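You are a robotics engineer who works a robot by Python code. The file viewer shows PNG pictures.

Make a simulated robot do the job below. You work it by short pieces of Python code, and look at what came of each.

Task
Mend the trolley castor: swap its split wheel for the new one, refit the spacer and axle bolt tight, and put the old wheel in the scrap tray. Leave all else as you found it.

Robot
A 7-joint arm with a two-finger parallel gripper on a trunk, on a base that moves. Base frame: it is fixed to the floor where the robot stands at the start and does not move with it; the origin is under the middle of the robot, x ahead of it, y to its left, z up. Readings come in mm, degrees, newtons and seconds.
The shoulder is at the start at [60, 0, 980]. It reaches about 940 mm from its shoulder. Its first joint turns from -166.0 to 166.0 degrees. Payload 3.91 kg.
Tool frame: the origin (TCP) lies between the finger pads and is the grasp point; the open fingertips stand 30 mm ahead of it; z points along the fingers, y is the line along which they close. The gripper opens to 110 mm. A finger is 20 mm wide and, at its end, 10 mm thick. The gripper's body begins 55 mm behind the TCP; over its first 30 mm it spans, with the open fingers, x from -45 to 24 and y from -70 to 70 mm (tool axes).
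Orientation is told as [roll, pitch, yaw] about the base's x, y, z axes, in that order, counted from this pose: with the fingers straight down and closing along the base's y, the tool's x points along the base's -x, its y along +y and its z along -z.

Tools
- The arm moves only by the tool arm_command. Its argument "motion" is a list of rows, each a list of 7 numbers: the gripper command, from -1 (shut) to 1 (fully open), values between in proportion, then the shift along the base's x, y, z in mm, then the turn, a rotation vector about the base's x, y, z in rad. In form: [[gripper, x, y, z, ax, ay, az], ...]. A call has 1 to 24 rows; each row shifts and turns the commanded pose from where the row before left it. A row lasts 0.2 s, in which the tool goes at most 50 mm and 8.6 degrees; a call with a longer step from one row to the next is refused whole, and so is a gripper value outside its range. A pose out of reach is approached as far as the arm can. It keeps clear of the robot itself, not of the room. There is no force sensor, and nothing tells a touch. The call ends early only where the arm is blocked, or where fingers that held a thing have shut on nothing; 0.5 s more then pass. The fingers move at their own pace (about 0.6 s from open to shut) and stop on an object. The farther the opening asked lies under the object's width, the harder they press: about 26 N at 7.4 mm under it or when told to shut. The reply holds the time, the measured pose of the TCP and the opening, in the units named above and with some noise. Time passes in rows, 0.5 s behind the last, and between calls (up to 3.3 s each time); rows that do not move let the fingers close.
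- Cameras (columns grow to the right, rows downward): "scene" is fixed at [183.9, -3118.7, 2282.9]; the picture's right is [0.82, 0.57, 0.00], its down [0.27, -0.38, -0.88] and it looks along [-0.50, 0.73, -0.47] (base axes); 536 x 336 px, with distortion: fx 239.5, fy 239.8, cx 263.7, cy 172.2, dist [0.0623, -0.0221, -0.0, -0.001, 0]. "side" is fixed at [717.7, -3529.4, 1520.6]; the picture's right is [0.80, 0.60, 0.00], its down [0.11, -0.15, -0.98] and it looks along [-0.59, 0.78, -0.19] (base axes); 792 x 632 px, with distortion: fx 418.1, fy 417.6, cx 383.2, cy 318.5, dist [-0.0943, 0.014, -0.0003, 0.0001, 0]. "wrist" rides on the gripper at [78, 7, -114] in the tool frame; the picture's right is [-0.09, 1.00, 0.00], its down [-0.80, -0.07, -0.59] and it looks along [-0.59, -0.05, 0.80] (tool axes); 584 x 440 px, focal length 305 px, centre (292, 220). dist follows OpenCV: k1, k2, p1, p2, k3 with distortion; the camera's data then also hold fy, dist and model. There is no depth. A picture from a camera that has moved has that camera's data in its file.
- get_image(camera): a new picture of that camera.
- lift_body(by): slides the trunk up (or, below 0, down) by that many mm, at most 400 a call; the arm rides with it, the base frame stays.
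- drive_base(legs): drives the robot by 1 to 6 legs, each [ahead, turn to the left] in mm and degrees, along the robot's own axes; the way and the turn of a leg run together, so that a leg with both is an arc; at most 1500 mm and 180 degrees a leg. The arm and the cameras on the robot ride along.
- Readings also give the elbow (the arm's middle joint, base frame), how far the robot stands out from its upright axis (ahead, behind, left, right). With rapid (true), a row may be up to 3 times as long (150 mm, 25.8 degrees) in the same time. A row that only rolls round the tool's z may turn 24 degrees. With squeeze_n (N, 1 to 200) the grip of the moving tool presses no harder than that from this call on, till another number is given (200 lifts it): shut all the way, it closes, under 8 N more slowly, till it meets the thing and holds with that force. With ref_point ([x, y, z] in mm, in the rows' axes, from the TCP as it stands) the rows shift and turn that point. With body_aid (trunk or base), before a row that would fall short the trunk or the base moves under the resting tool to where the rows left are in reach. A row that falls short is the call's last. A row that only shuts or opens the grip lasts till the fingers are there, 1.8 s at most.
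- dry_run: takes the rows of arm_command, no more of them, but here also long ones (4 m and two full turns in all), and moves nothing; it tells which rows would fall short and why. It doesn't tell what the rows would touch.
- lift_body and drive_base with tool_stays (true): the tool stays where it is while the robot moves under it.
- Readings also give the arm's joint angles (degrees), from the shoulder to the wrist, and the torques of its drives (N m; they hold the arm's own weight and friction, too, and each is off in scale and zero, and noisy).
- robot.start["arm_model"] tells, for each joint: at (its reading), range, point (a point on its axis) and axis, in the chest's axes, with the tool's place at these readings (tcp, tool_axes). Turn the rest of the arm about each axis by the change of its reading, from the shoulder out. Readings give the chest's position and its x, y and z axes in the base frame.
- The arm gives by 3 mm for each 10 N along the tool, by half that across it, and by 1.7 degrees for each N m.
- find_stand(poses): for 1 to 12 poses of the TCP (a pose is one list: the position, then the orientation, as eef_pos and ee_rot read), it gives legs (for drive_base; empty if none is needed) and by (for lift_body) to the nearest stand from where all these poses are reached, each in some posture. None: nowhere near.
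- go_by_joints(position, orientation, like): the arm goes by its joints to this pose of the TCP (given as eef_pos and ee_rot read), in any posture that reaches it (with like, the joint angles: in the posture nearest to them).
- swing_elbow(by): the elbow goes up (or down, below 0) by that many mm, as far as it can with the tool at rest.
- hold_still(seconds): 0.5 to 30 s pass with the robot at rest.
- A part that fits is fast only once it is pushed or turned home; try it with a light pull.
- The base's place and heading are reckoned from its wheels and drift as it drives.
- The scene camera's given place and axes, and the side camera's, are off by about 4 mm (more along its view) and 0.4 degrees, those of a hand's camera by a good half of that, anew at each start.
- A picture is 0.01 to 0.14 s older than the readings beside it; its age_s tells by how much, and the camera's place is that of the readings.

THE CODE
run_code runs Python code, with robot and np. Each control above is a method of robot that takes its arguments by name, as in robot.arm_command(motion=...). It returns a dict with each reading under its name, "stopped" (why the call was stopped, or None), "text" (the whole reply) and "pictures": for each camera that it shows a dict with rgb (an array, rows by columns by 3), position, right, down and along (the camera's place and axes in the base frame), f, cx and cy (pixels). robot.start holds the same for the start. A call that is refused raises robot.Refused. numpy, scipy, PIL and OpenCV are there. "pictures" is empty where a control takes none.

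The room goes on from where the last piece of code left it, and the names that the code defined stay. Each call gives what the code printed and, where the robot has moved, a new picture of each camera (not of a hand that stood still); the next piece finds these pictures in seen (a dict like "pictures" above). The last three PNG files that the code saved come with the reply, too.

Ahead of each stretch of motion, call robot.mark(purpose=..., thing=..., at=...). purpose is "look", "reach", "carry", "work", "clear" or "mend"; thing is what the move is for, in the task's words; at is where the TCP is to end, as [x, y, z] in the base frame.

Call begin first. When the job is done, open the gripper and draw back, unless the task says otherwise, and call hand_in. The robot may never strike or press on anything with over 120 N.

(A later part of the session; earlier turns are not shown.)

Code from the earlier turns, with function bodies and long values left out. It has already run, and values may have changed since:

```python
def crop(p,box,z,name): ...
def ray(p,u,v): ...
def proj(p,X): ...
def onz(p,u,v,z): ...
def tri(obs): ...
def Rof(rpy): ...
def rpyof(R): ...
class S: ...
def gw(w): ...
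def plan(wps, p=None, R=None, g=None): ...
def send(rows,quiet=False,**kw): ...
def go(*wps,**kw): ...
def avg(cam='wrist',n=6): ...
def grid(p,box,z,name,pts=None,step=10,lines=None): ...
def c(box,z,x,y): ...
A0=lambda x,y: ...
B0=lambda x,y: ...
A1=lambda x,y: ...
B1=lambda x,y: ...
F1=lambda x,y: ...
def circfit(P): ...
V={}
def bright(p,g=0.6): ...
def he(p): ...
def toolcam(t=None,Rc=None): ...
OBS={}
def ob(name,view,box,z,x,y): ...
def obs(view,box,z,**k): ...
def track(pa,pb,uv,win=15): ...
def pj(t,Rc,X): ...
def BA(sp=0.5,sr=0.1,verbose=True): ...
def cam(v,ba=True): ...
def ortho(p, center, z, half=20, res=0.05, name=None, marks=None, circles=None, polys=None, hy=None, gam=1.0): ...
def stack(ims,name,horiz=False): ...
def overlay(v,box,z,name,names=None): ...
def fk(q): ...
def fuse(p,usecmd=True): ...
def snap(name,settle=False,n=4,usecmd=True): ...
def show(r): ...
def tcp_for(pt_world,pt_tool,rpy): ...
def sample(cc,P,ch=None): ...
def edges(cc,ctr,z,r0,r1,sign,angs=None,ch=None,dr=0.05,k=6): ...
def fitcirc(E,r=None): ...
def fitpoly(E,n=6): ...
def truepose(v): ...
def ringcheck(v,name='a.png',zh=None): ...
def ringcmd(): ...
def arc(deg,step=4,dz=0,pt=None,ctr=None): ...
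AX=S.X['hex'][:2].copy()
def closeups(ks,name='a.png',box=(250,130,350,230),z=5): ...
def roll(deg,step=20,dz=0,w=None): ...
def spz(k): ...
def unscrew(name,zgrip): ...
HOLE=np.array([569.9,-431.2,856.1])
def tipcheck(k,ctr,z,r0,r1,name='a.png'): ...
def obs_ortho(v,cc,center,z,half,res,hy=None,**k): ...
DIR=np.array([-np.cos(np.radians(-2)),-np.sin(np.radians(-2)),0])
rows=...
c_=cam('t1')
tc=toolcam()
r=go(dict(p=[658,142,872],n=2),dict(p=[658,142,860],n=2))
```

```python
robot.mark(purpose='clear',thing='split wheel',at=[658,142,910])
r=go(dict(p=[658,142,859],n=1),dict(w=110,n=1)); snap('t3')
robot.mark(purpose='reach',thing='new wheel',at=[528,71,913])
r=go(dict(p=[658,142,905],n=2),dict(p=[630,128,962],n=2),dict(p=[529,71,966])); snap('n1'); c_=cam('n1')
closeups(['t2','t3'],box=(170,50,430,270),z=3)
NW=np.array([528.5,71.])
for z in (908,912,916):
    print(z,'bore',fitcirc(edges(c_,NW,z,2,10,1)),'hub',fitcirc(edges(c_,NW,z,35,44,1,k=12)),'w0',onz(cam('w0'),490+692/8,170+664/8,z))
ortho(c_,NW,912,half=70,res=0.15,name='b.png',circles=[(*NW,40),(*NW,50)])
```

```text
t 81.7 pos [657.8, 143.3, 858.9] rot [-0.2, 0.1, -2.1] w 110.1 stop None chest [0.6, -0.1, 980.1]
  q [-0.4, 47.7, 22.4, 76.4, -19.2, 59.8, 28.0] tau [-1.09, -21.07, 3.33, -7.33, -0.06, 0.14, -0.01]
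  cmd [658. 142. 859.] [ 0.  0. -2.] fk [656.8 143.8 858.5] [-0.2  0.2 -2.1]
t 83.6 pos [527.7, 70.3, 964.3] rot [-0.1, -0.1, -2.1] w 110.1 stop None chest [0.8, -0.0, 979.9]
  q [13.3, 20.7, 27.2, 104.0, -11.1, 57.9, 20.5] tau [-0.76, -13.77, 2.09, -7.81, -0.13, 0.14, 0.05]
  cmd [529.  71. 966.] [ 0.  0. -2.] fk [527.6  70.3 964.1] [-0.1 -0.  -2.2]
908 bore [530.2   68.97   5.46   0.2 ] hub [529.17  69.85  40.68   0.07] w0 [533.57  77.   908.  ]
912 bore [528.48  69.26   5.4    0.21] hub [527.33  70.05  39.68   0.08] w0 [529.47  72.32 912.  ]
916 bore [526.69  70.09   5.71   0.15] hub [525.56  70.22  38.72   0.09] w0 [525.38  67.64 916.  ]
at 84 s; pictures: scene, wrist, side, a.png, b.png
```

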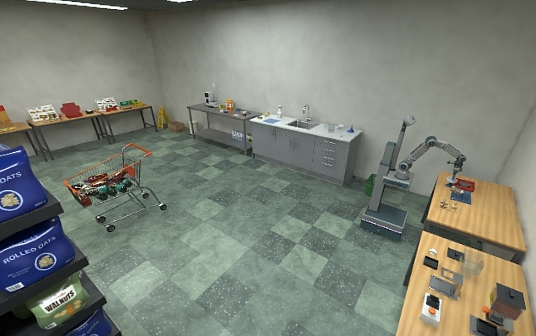

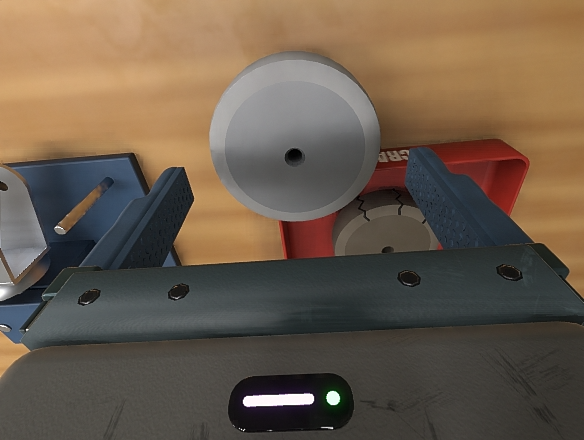

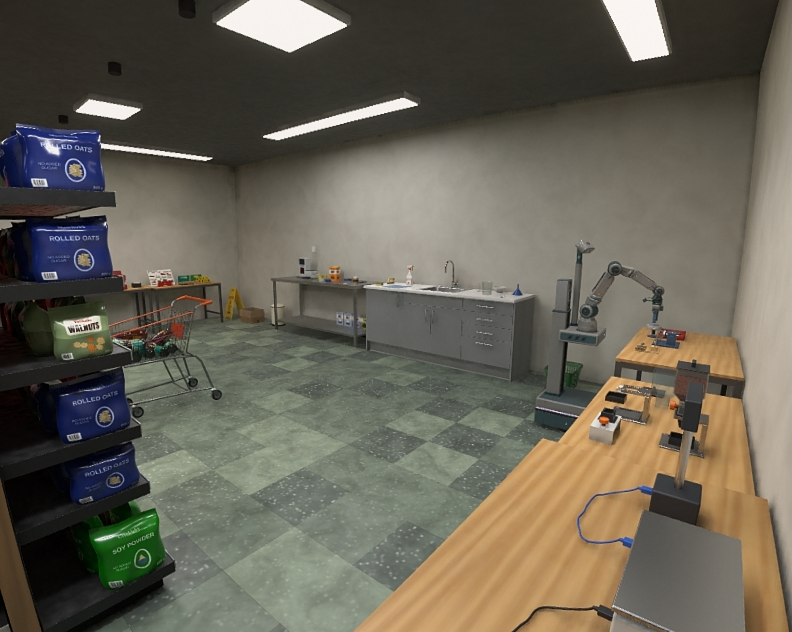

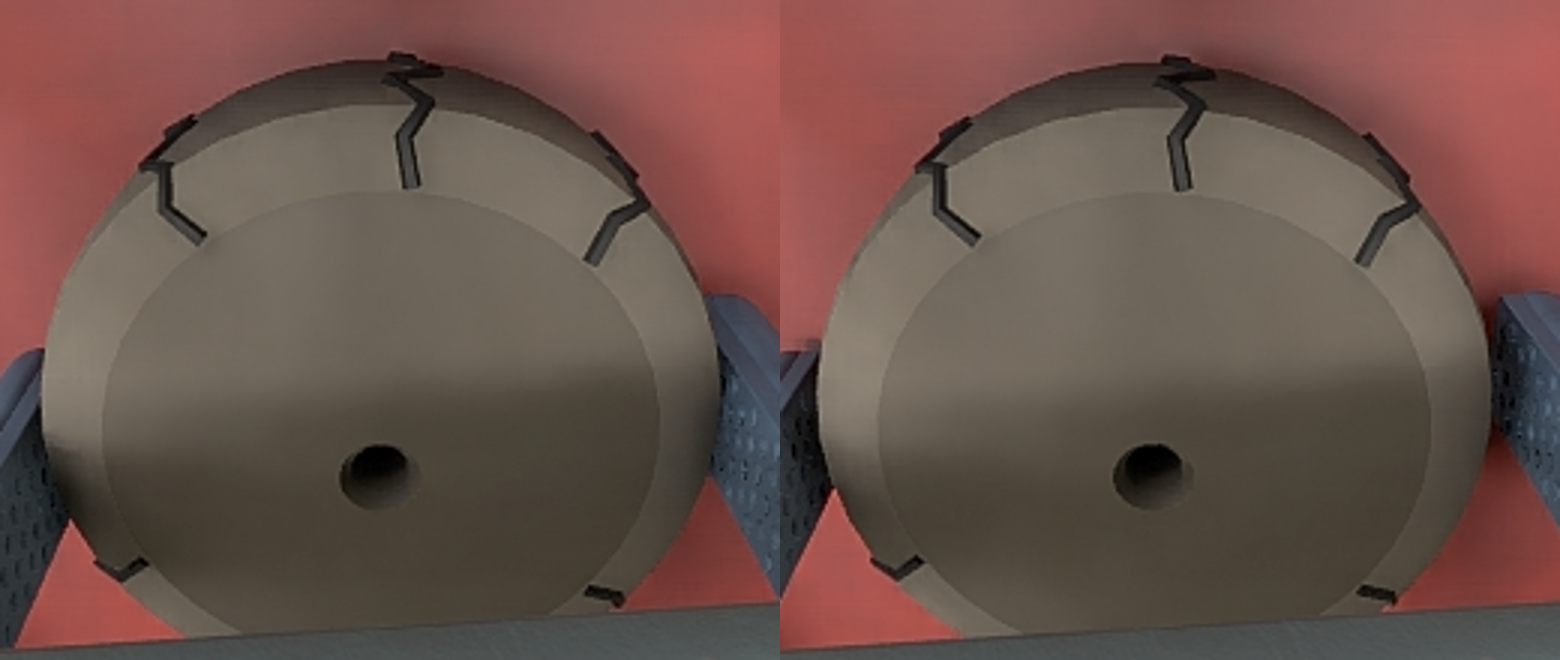

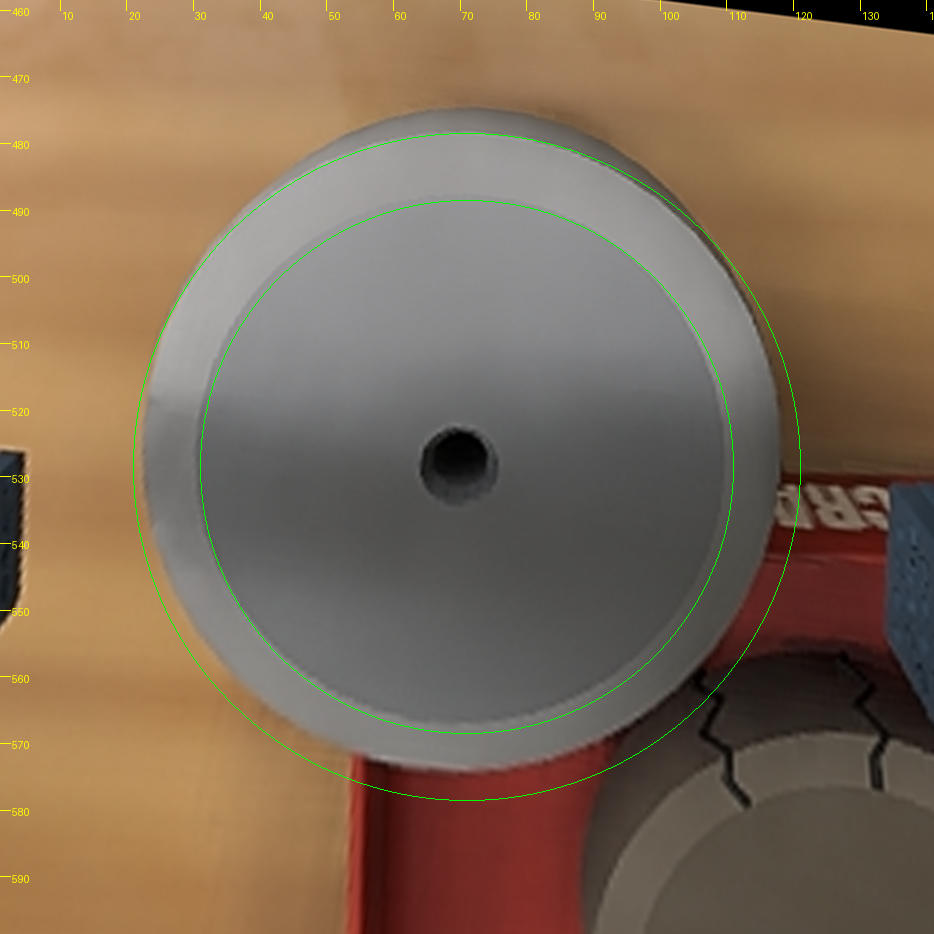

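```python
r=go(dict(p=[528.4,70.3,913.2],n=3)); snap('n2')
def wheel_in_tool(k,zs=(0.5,)):
    tc=toolcam(); tc['rgb']=V[k]['rgb']
    for z in zs:
        print(k,z,'hub',fitcirc(edges(tc,[0,0],z,37,42.5,1,np.arange(-115,115,2),k=12)),'csk',fitcirc(edges(tc,[0,0],z,4.8,7.5,1)))
wheel_in_tool('t1'); wheel_in_tool('n2')
r=go(dict(w=0,n=1)); snap('n3'); wheel_in_tool('n3')
closeups(['t1','n3'],box=(170,50,430,270),z=3)
crop(V['n1'],(0,140,150,300),6,'b.png')
```

```text
t 84.6 pos [529.5, 70.9, 913.1] rot [-0.2, 0.1, -2.1] w 110.1 stop None chest [0.4, -0.0, 980.0]
  q [11.6, 25.0, 25.5, 107.1, -13.7, 51.0, 22.6] tau [-0.99, -14.62, 2.42, -6.5, -0.12, 0.01, 0.06]
  cmd [528.4  70.3 913.2] [ 0.  0. -2.] fk [529.4  71.2 912.7] [-0.1  0.1 -2.1]
t1 0.5 hub [ 0.83  0.05 39.59  0.05] csk [-0.82 -0.26  5.76  0.12]
n2 0.5 hub [ 2.36 -0.72 39.61  0.05] csk [ 0.46 -0.82  5.86  0.16]
t 85.5 pos [529.3, 70.8, 912.7] rot [0.0, -0.2, -2.1] w 99.4 stop None chest [0.6, -0.0, 979.9]
  q [11.7, 24.8, 25.5, 107.5, -13.6, 50.5, 22.5] tau [-1.33, -14.34, 2.54, -7.07, -0.07, -0.03, -0.01]
  cmd [528.4  70.3 913.2] [ 0.  0. -2.] fk [528.6  71.  912.2] [-0.  -0.2 -2.1]
n3 0.5 hub [ 2.07 -0.01 39.78  0.05] csk [ 0.37 -0.49  5.62  0.13]
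at 86 s; pictures: scene, wrist, side, a.png, b.png
```

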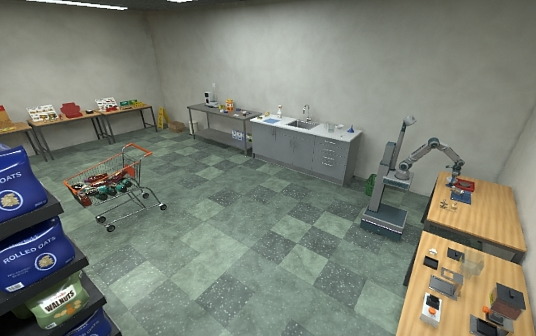

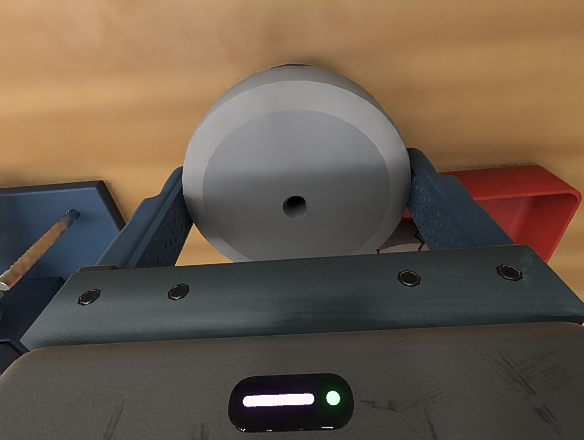

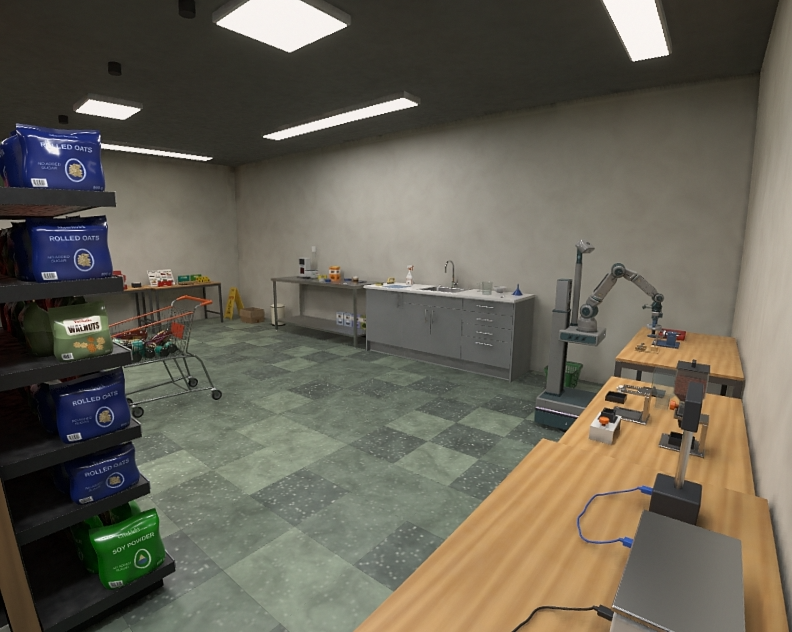

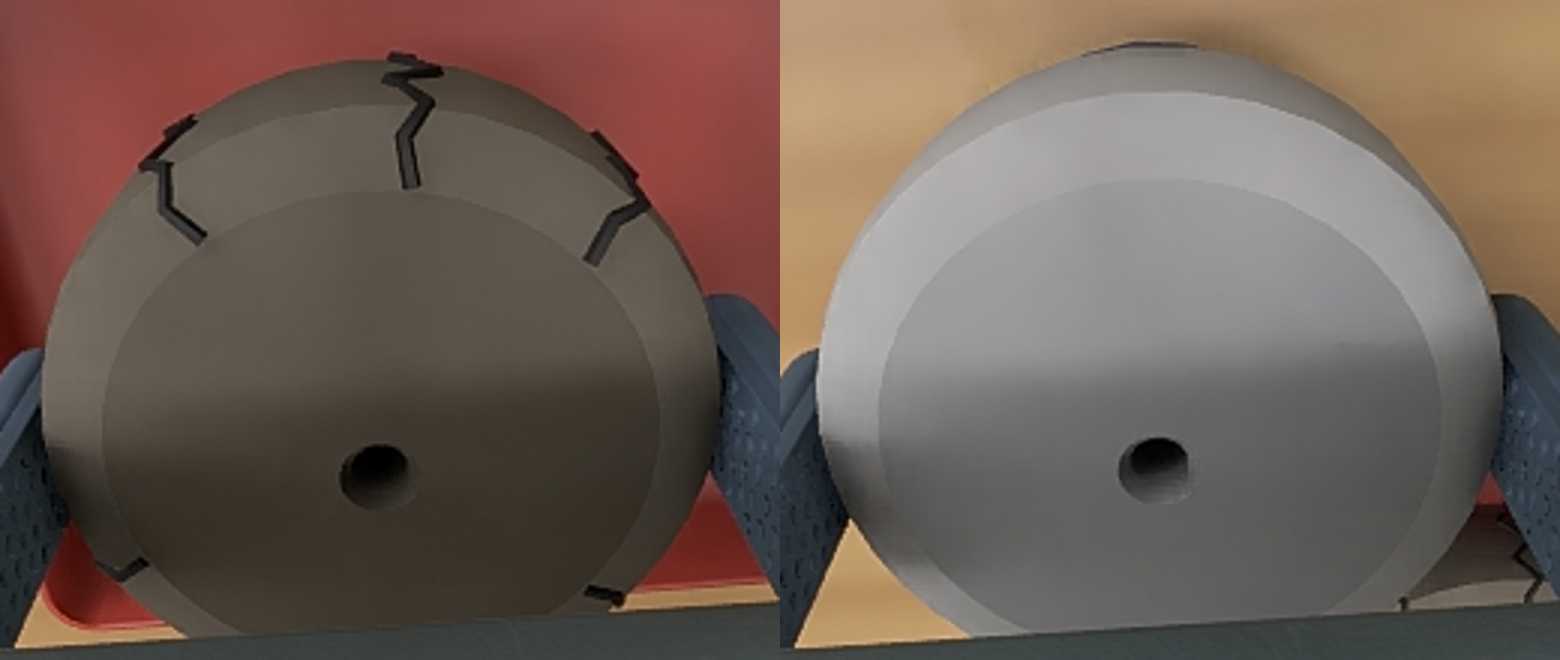

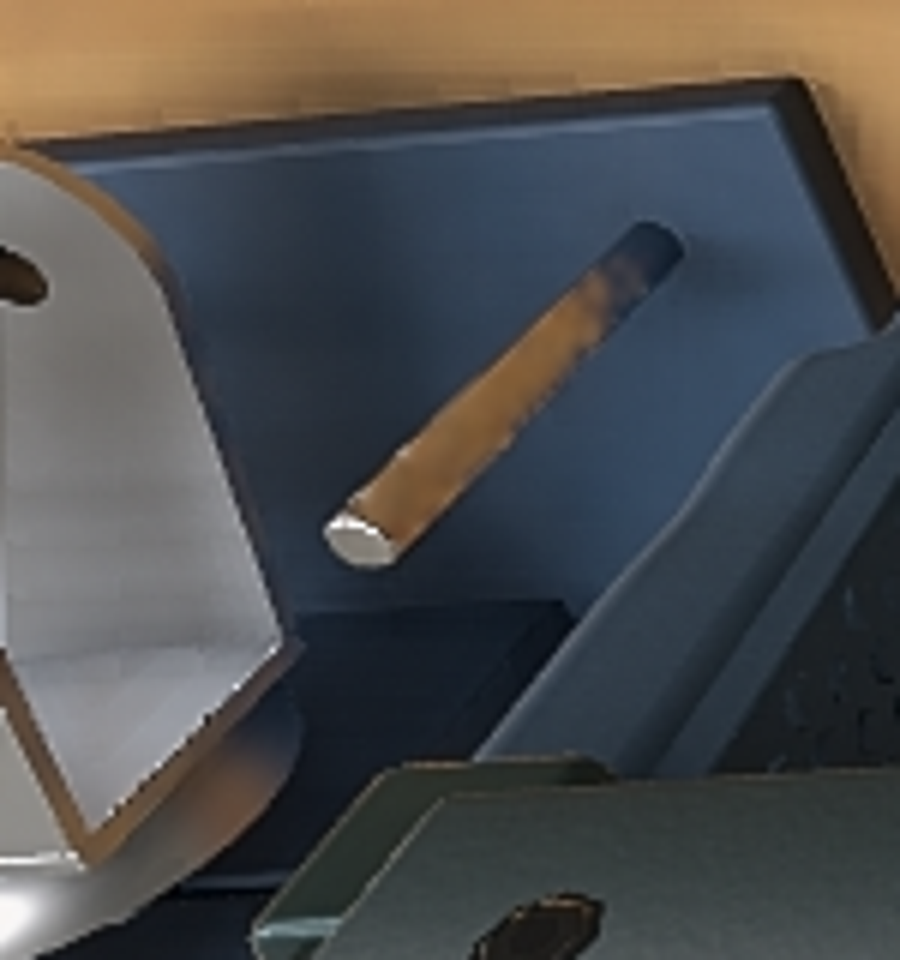

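```python
obs('n1',(0,140),6,pin2=(358,544))
cn=cam('n1'); print(proj(cn,S.X['pin2']),OBS['pin2']['n1'])
print('fork corner',onz(cam('s1'),*proj(cam('s1'),[AX[0]-70+912*.15,AX[1]-70+438*.15,912])[0],920))
def ony(cc,u,v,y):
    o,d=ray(cc,u,v); return o+d*(y-o[1])/d[1]
for n,(x,y) in dict(inner_low=(280,645),inner_top=(92,835),outer_top=(88,868),outer_low=(303,648)).items(): print(n,ony(cn,x/6,140+y/6,-154))
WT=S.wheelcmd+[1.6,0.1,1.8]   # wheel on the axle, 2 mm above the lower leg
robot.mark(purpose='carry',thing='new wheel into the castor fork',at=[541.3,-150.2,912.6])
pre=WT+DIR*76
r=go(dict(p=S.p+[0,0,22],n=2),dict(p=[470,-40,932]),dict(p=pre+[-3,15,2]),dict(p=pre,n=1)); snap('n4'); wheel_in_tool('n4')
sd2=avg('side',10); crop(sd2,(625,305,695,360),14,'c.png')
```

```text
[[ 59.33 230.74]] (59.666666666666664, 230.66666666666669)
fork corner [ 599.52 -153.76  920.  ]
inner_low [ 601.1  -154.    877.18]
inner_top [ 600.86 -154.    913.78]
outer_top [ 603.56 -154.    916.9 ]
outer_low [ 603.95 -154.    874.66]
t 88.0 pos [465.4, -147.2, 913.7] rot [-0.2, 0.0, -2.2] w 99.5 stop None chest [0.5, -0.0, 980.2]
  q [37.8, 18.5, 20.9, 115.8, -9.0, 47.2, -9.5] tau [-1.19, -13.82, 1.33, -7.89, -0.15, 0.11, 0.03]
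  cmd [ 466.8 -148.3  914.8] [ 0.  0. -2.] fk [ 464.5 -147.9  913.7] [-0.1  0.  -2.3]
n4 0.5 hub [ 2.06  0.01 39.76  0.06] csk [ 0.36 -0.41  5.69  0.14]
at 88 s; pictures: scene, wrist, side, c.png
```

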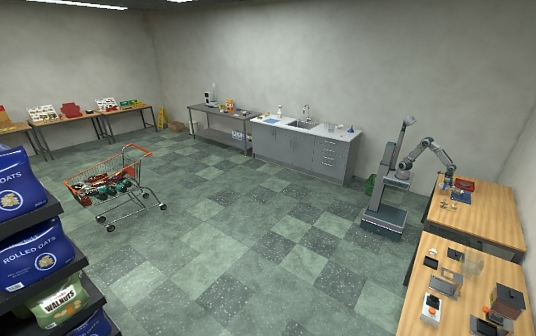

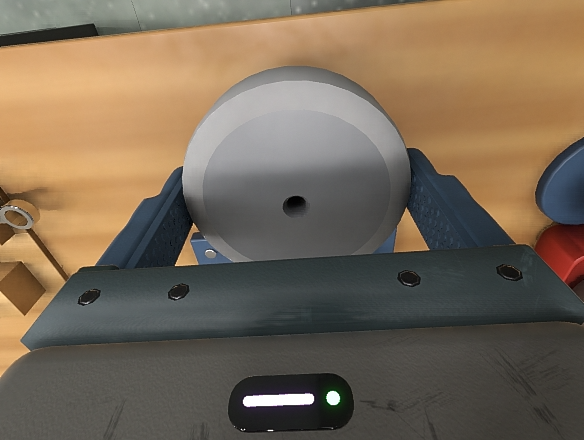

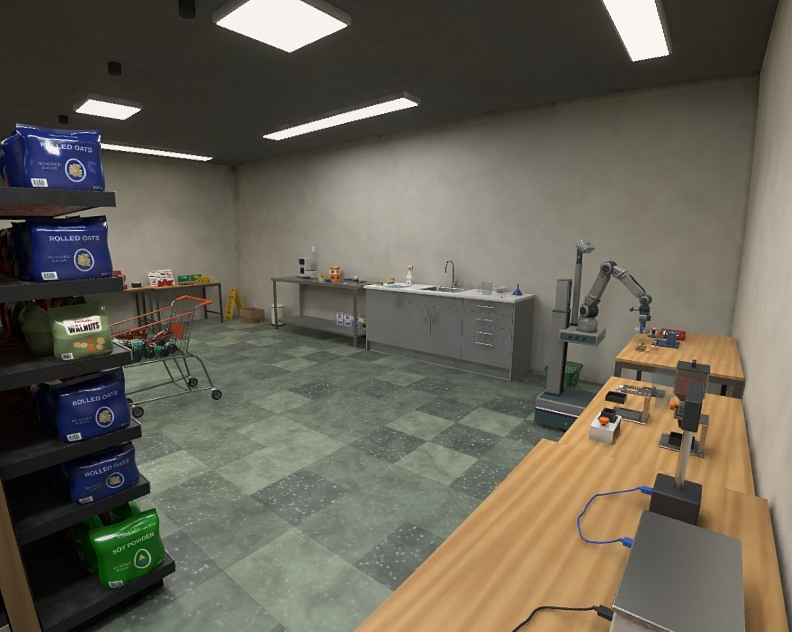

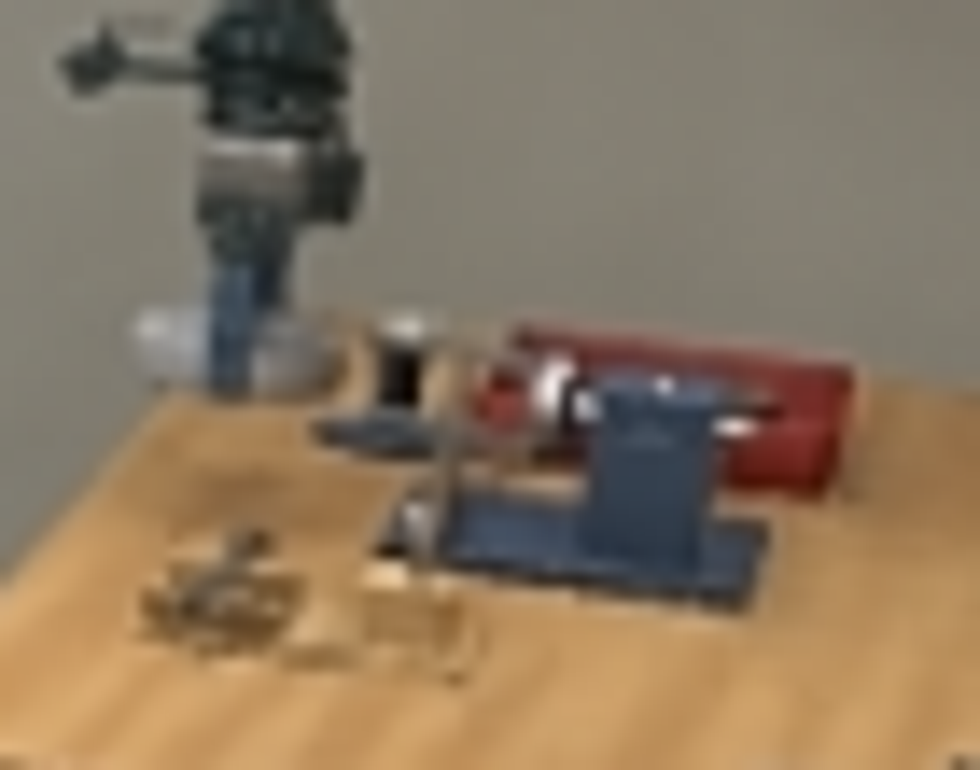

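```python
r=go(dict(p=WT+DIR*56,n=2),dict(p=WT+DIR*16,n=2),dict(p=WT+DIR*5,n=1)); snap('n5')
def wheelcheck(k):
    c_=cam(k); p=V[k]; R=Rof(p['rot'])
    sp=fitcirc(edges(c_,AX,925,3,6,1)); so=fitcirc(edges(c_,AX,925,11.8,14.5,0,np.arange(-90,90,3)))
    tc=toolcam(); tc['rgb']=p['rgb']; h=fitcirc(edges(tc,[1,0],0.5,37,42.5,1,np.arange(-115,115,2),k=12))
    k_=39.6/h[2]; ht=S.t+(np.r_[h[:2],0.5]-S.t)*k_; hw=p['eef']+R@ht
    print(k,'spacer',sp,so,'wheel',hw,'wheel-spacer',hw[:2]-sp[:2])
    return hw,sp
for k in ('s2','s3','n5'): wheelcheck(k)
closeups(['s3','n5'],box=(170,50,430,270),z=3)
```

```text
t 89.4 pos [537.3, -148.3, 912.7] rot [-0.2, 0.1, -2.1] w 99.5 stop None chest [0.8, -0.2, 980.2]
  q [32.4, 27.3, 19.7, 102.0, -11.5, 52.8, -5.6] tau [-1.0, -18.98, 3.23, -10.96, 0.1, -0.35, 0.03]
  cmd [ 537.7 -150.8  914.8] [ 0.  0. -2.] fk [ 536.3 -149.1  913.4] [-0.2  0.2 -2.1]
s2 spacer [ 539.71 -150.      4.33    0.05] [ 539.71 -150.03   12.85    0.08] wheel [ 539.51 -150.42  911.99] wheel-spacer [-0.2  -0.42]
s3 spacer [ 539.59 -149.89    4.32    0.05] [ 539.55 -149.89   12.87    0.06] wheel [ 539.3  -150.47  912.1 ] wheel-spacer [-0.29 -0.58]
n5 spacer [ 539.65 -149.64    4.33    0.06] [ 539.61 -149.62   12.87    0.06] wheel [ 534.5  -149.21  913.49] wheel-spacer [-5.15  0.43]
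at 89 s; pictures: scene, wrist, side, a.png
```

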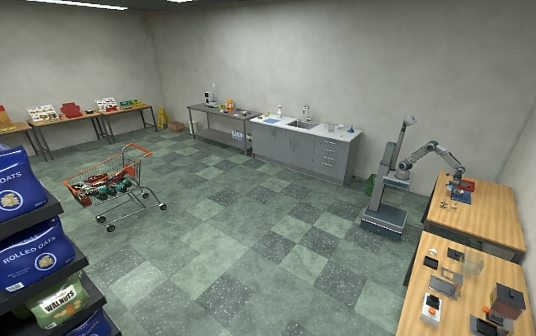

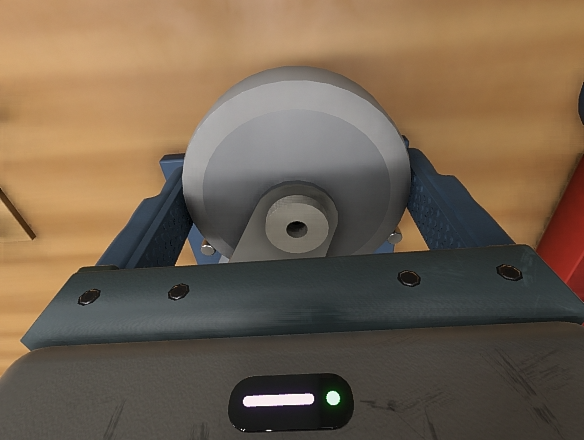

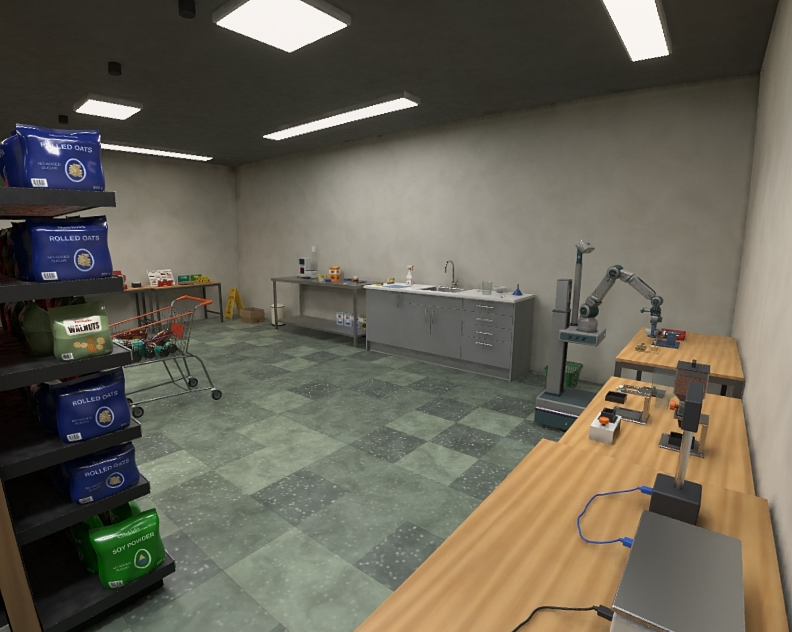

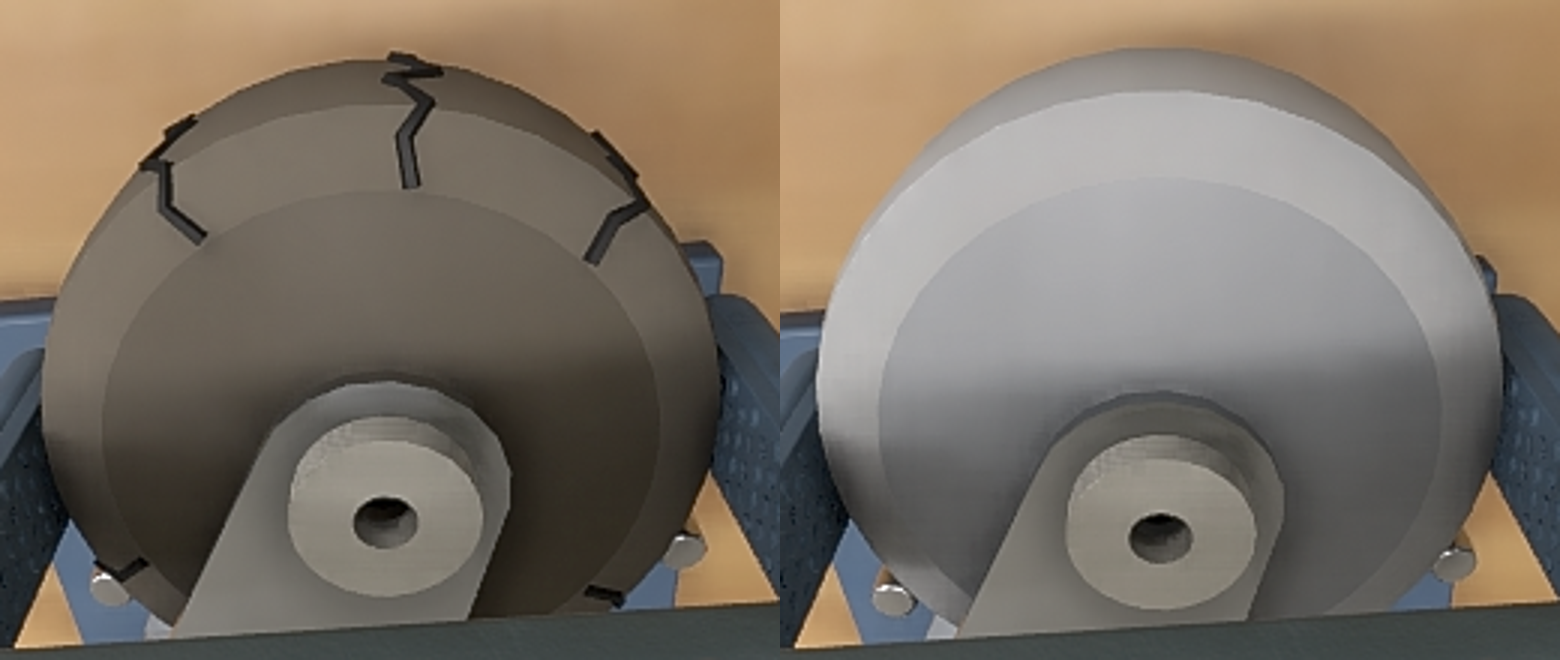

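```python
r=go(dict(p=S.p+[2,-0.1,-1.4],n=1),dict(p=S.p+[4.7,-0.2,-1.8],n=1)); snap('n6'); hw,sp=wheelcheck('n6')
closeups(['s3','n6'],box=(170,50,430,270),z=3)
```

```text
t 90.2 pos [540.6, -149.0, 913.2] rot [-0.3, -0.1, -2.1] w 99.5 stop None chest [0.8, -0.2, 980.3]
  q [32.3, 27.9, 19.7, 101.1, -11.6, 52.9, -5.6] tau [-0.8, -17.98, 2.73, -8.95, -0.01, -0.07, -0.01]
  cmd [ 542.4 -151.   913. ] [ 0.  0. -2.] fk [ 541.3 -150.4  913. ] [-0.2 -0.  -2.1]
n6 spacer [ 539.08 -149.61    4.31    0.06] [ 539.07 -149.61   12.78    0.03] wheel [ 538.98 -150.08  912.95] wheel-spacer [-0.1  -0.47]
at 90 s; pictures: scene, wrist, side, a.png
```

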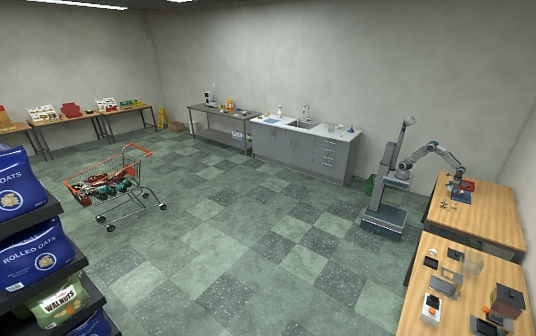

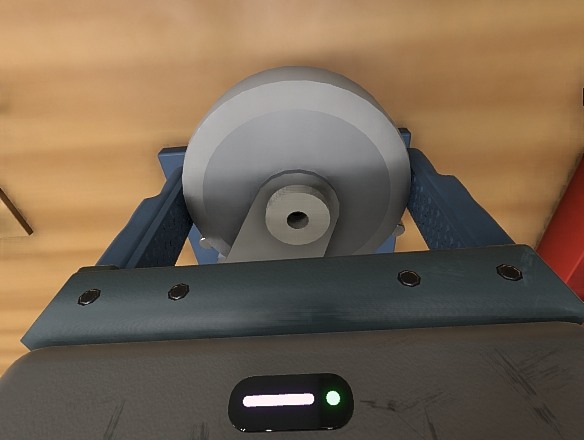

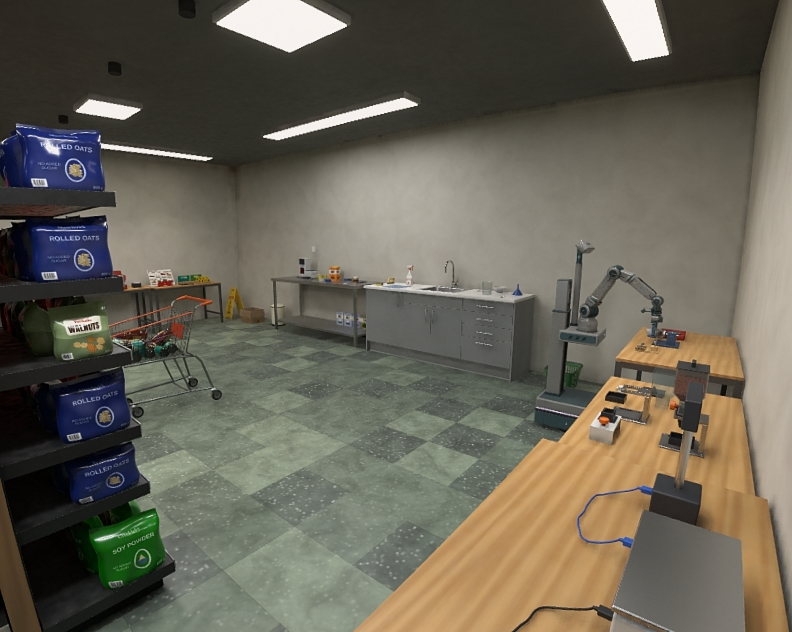

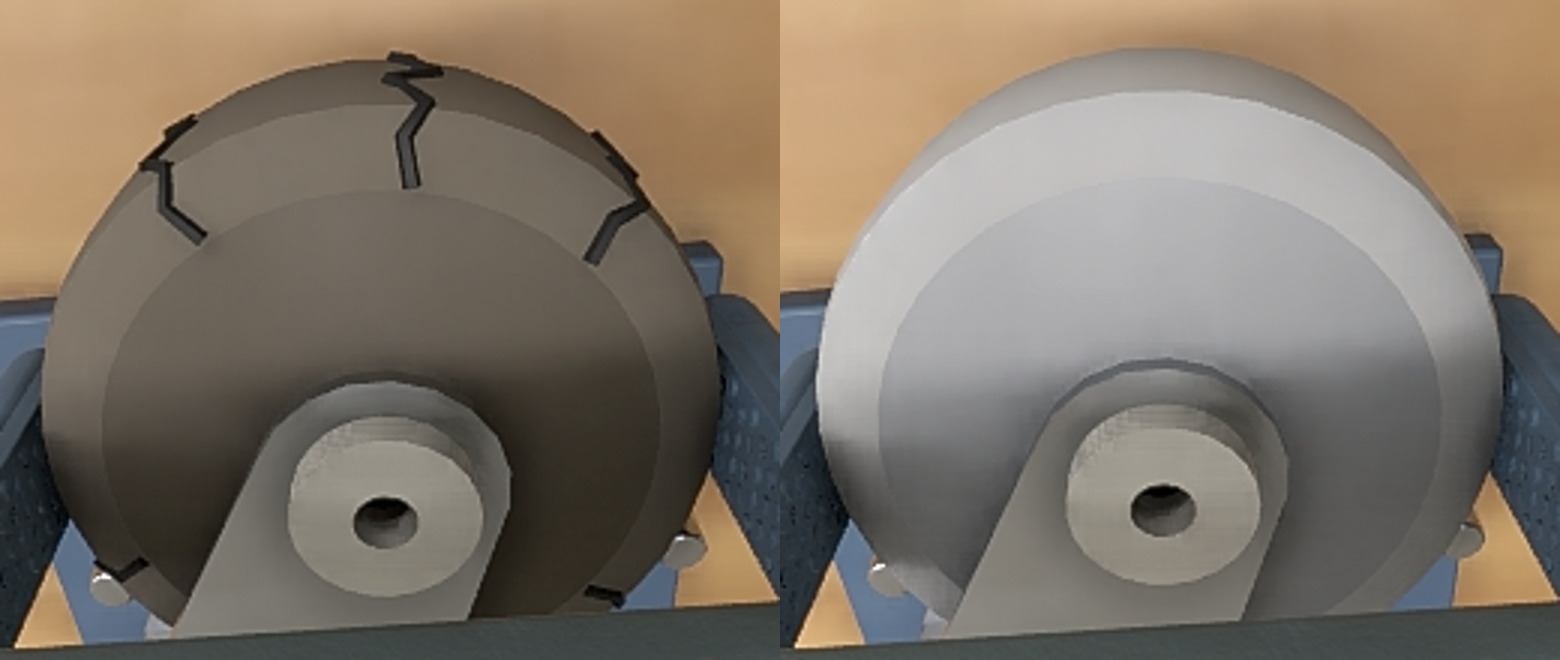

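```python
r=go(dict(p=S.p+[0,0.15,-0.7],n=1),quiet=True)
robot.mark(purpose='clear',thing='new wheel',at=(S.p+[0,0,55]).round(1).tolist())
r=go(dict(w=110,n=1)); snap('n7'); hw,sp=wheelcheck('n7')
closeups(['n6','n7'],box=(170,50,430,270),z=3)
```

```text
t 91.3 pos [541.6, -150.8, 912.4] rot [-0.2, -0.1, -2.1] w 109.9 stop None chest [0.6, -0.1, 980.3]
  q [32.2, 28.0, 19.6, 101.3, -11.6, 52.7, -5.5] tau [-0.22, -15.96, 2.33, -7.07, 0.01, 0.07, -0.01]
  cmd [ 542.4 -150.9  912.3] [ 0.  0. -2.] fk [ 540.6 -149.8  911. ] [-0.1  0.1 -2.2]
n7 spacer [ 539.07 -150.59    4.32    0.06] [ 539.04 -150.59   12.84    0.06] wheel [ 539.3  -150.67  911.78] wheel-spacer [ 0.23 -0.08]
at 91 s; pictures: scene, wrist, side, a.png
```

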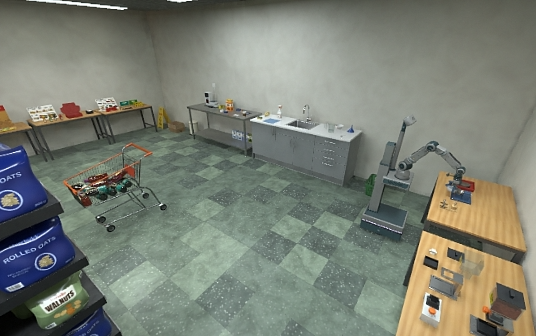

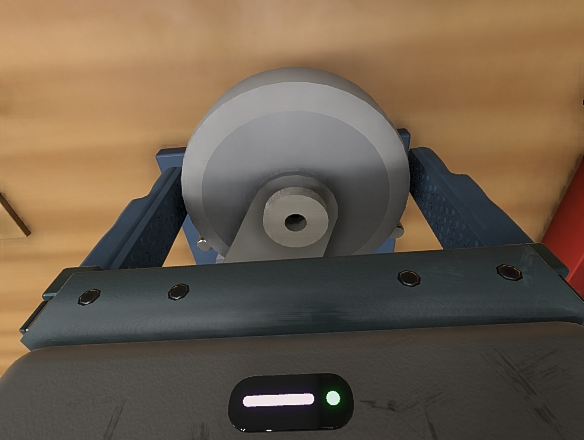

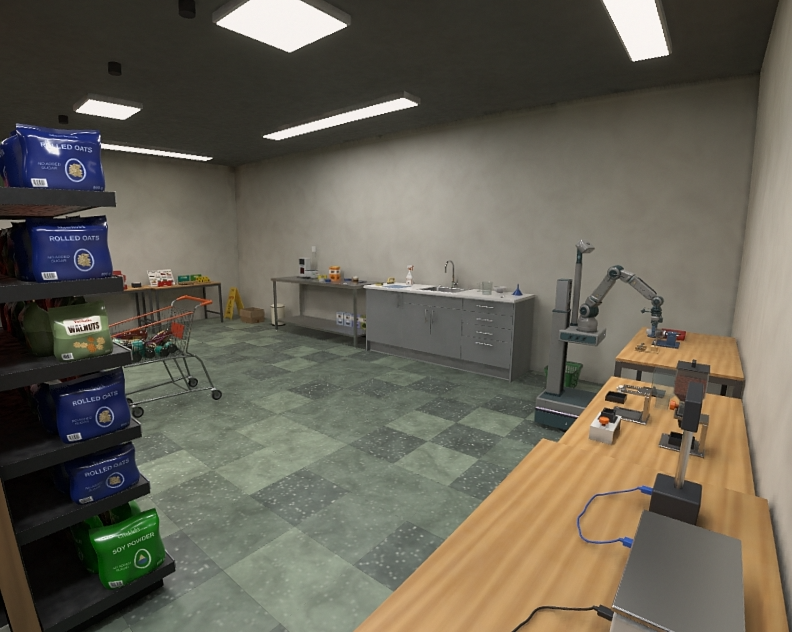

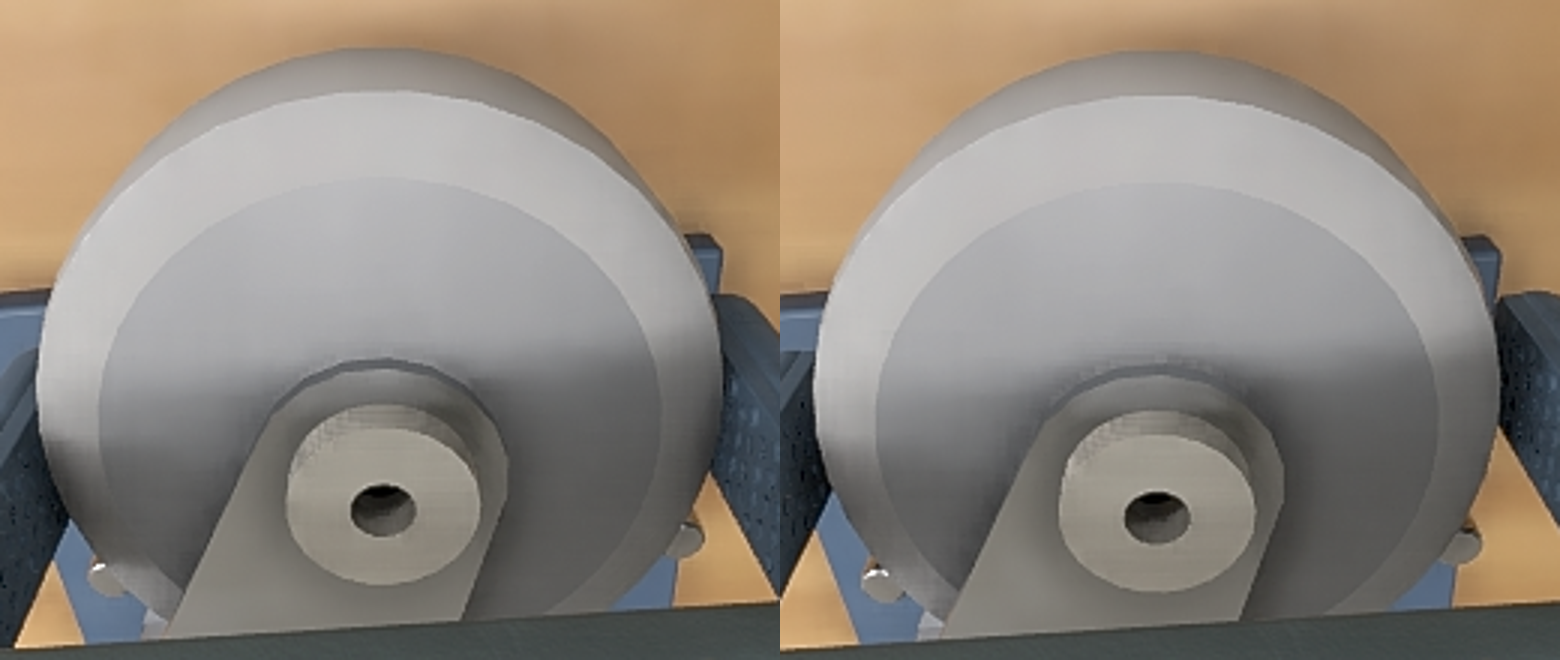

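```python
robot.mark(purpose='reach',thing='axle bolt',at=[570,-431.5,910])
r=go(dict(p=S.p+[0,0,58],n=2),dict(p=[556,-290,975],rpy=[0,0,29],w=60),dict(p=[570,-420,945],rpy=[0,0,57],w=26),dict(p=[571.2,-432.1,924],rpy=[0,0,60])); snap('c1')
for k in ('b6','c1'):
    c_=cam(k); print(k,V[k]['eef'],'head',fitpoly(edges(c_,HOLE,888.6,4.5,8,1)),'hole',fitcirc(edges(c_,HOLE,HOLE[2],4.3,7.5,1,np.arange(-90,90,3)+240)))
closeups(['b6','c1'],box=(250,110,350,210),z=7)
```

```text
t 94.0 pos [569.2, -432.4, 923.3] rot [0.2, -0.2, 60.1] w 25.5 stop None chest [0.5, -0.1, 979.8]
  q [52.2, 54.1, 27.4, 53.8, -22.4, 76.6, -89.7] tau [-0.82, -23.06, 3.73, -7.68, -0.17, -0.03, 0.01]
  cmd [ 571.2 -432.1  924. ] [ 0.  0. 60.] fk [ 569.2 -433.1  922.7] [ 0.1 -0.1 59.9]
b6 [ 570.17 -432.08  909.18] head [ 569.84 -431.47    5.75   -2.22    0.15] hole [ 569.95 -431.99    5.59    0.08]
c1 [ 569.72 -432.67  923.2 ] head [ 569.96 -430.93    5.86   -1.94    0.11] hole [ 569.78 -431.76    5.44    0.07]
at 94 s; pictures: scene, wrist, side, a.png
```

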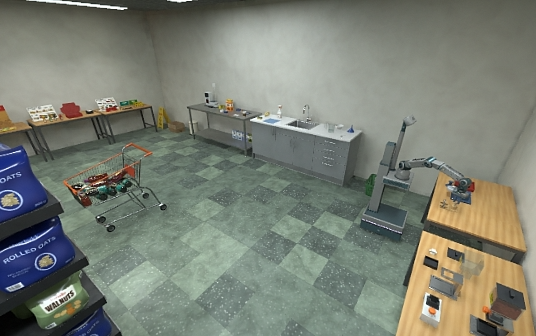

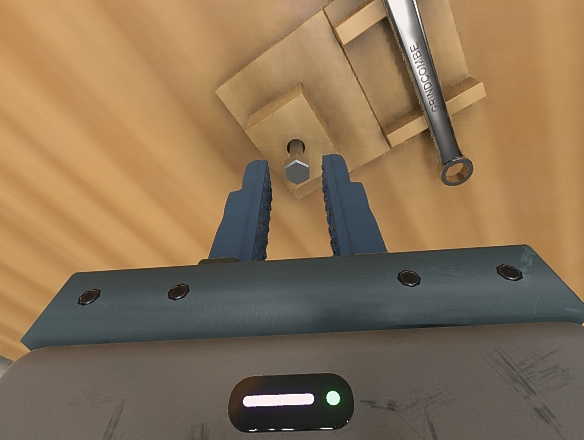

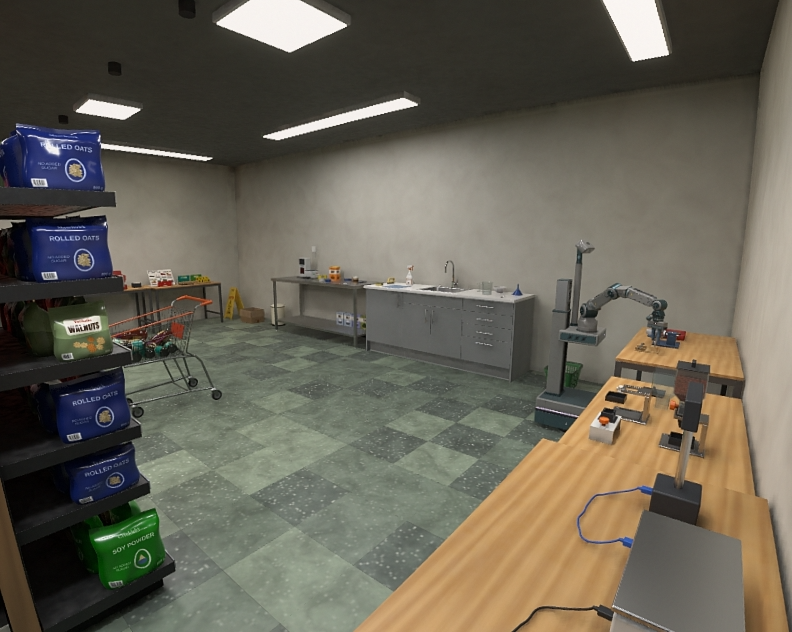

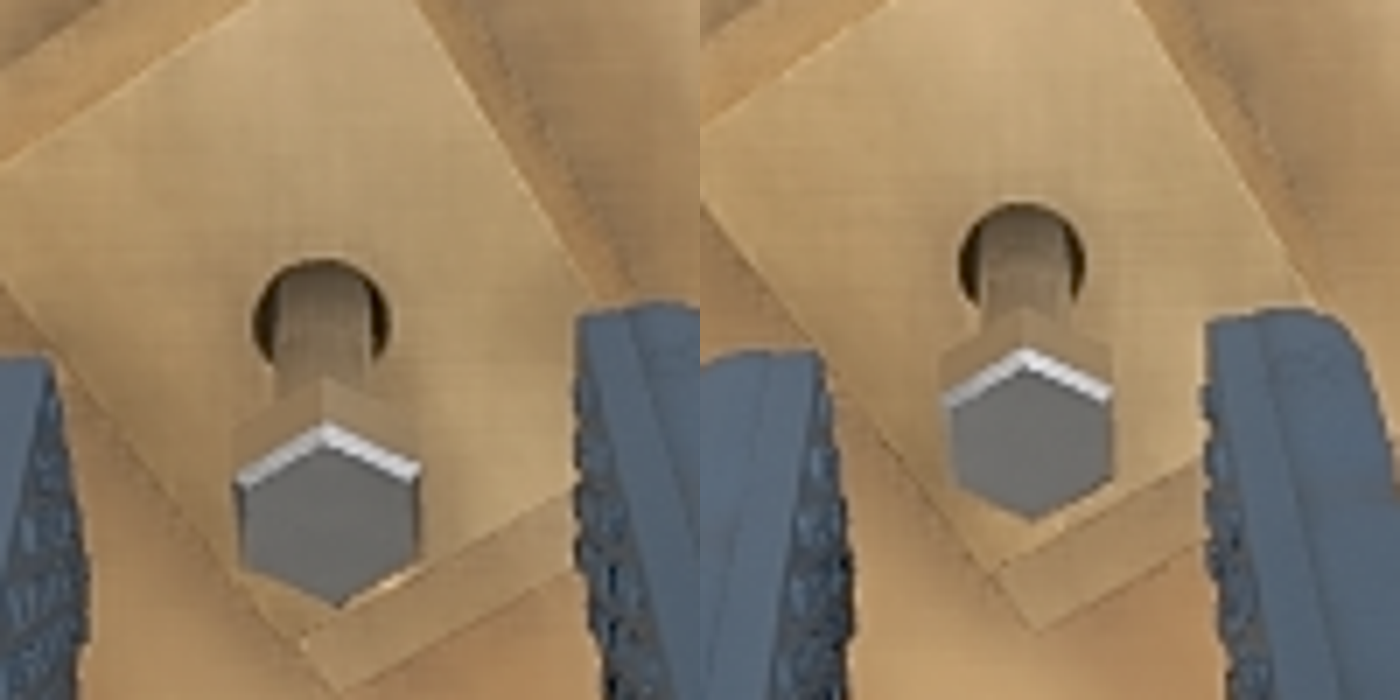

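```python
r=go(dict(p=[571.3,-431.2,911],rpy=[0,0,59.3],n=2),dict(w=0,n=1)); snap('c2')
assert 12.8<r['grip_width']<14.2
robot.mark(purpose='carry',thing='axle bolt into the spacer, fork and new wheel',at=[539.7,-150.1,960])
rows=plan([dict(p=S.p+[0,0,42],n=2),dict(p=[560,-320,1020],rpy=[0,0,110]),dict(p=[542,-162,1032],rpy=[0,0,168]),dict(p=[540.3,-150.6,1014],rpy=[0,0,176],n=2)])
print(robot.dry_run(motion=rows)['text'])
r=send(rows); snap('c3',n=8)
closeups(['b2','c2','c3'],box=(270,110,320,200),z=10,name='b.png')
tw,h=tipcheck('c3',AX,925,3,6)
```

```text
t 95.2 pos [571.9, -429.8, 910.0] rot [0.0, -0.2, 59.5] w 13.3 stop None chest [0.5, -0.2, 979.8]
  q [52.0, 54.5, 27.1, 55.2, -22.4, 74.8, -88.8] tau [0.04, -22.69, 3.84, -7.29, -0.06, 0.09, 0.01]
  cmd [ 571.3 -431.2  911. ] [ 0.   0.  59.3] fk [ 571.4 -429.8  909.7] [ 0.1 -0.2 59.6]
every row is in reach
t 99.5 pos [541.7, -148.0, 1013.5] rot [0.2, -0.1, 176.2] w 13.3 stop None chest [0.6, -0.0, 980.1]
  q [61.1, 33.2, 63.8, 93.4, -31.1, 73.1, -167.8] tau [-0.88, -13.8, 5.96, -7.98, 0.01, 0.09, 0.07]
  cmd [ 540.3 -150.6 1014. ] [  0.   0. 176.] fk [ 540.1 -148.3 1013.1] [  0.2   0.  176.2]
tip [ 540.75 -149.41  929.93] hole [ 540.16 -150.25    4.64    0.1 ]
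at 99 s; pictures: scene, wrist, side, b.png, a.png
```

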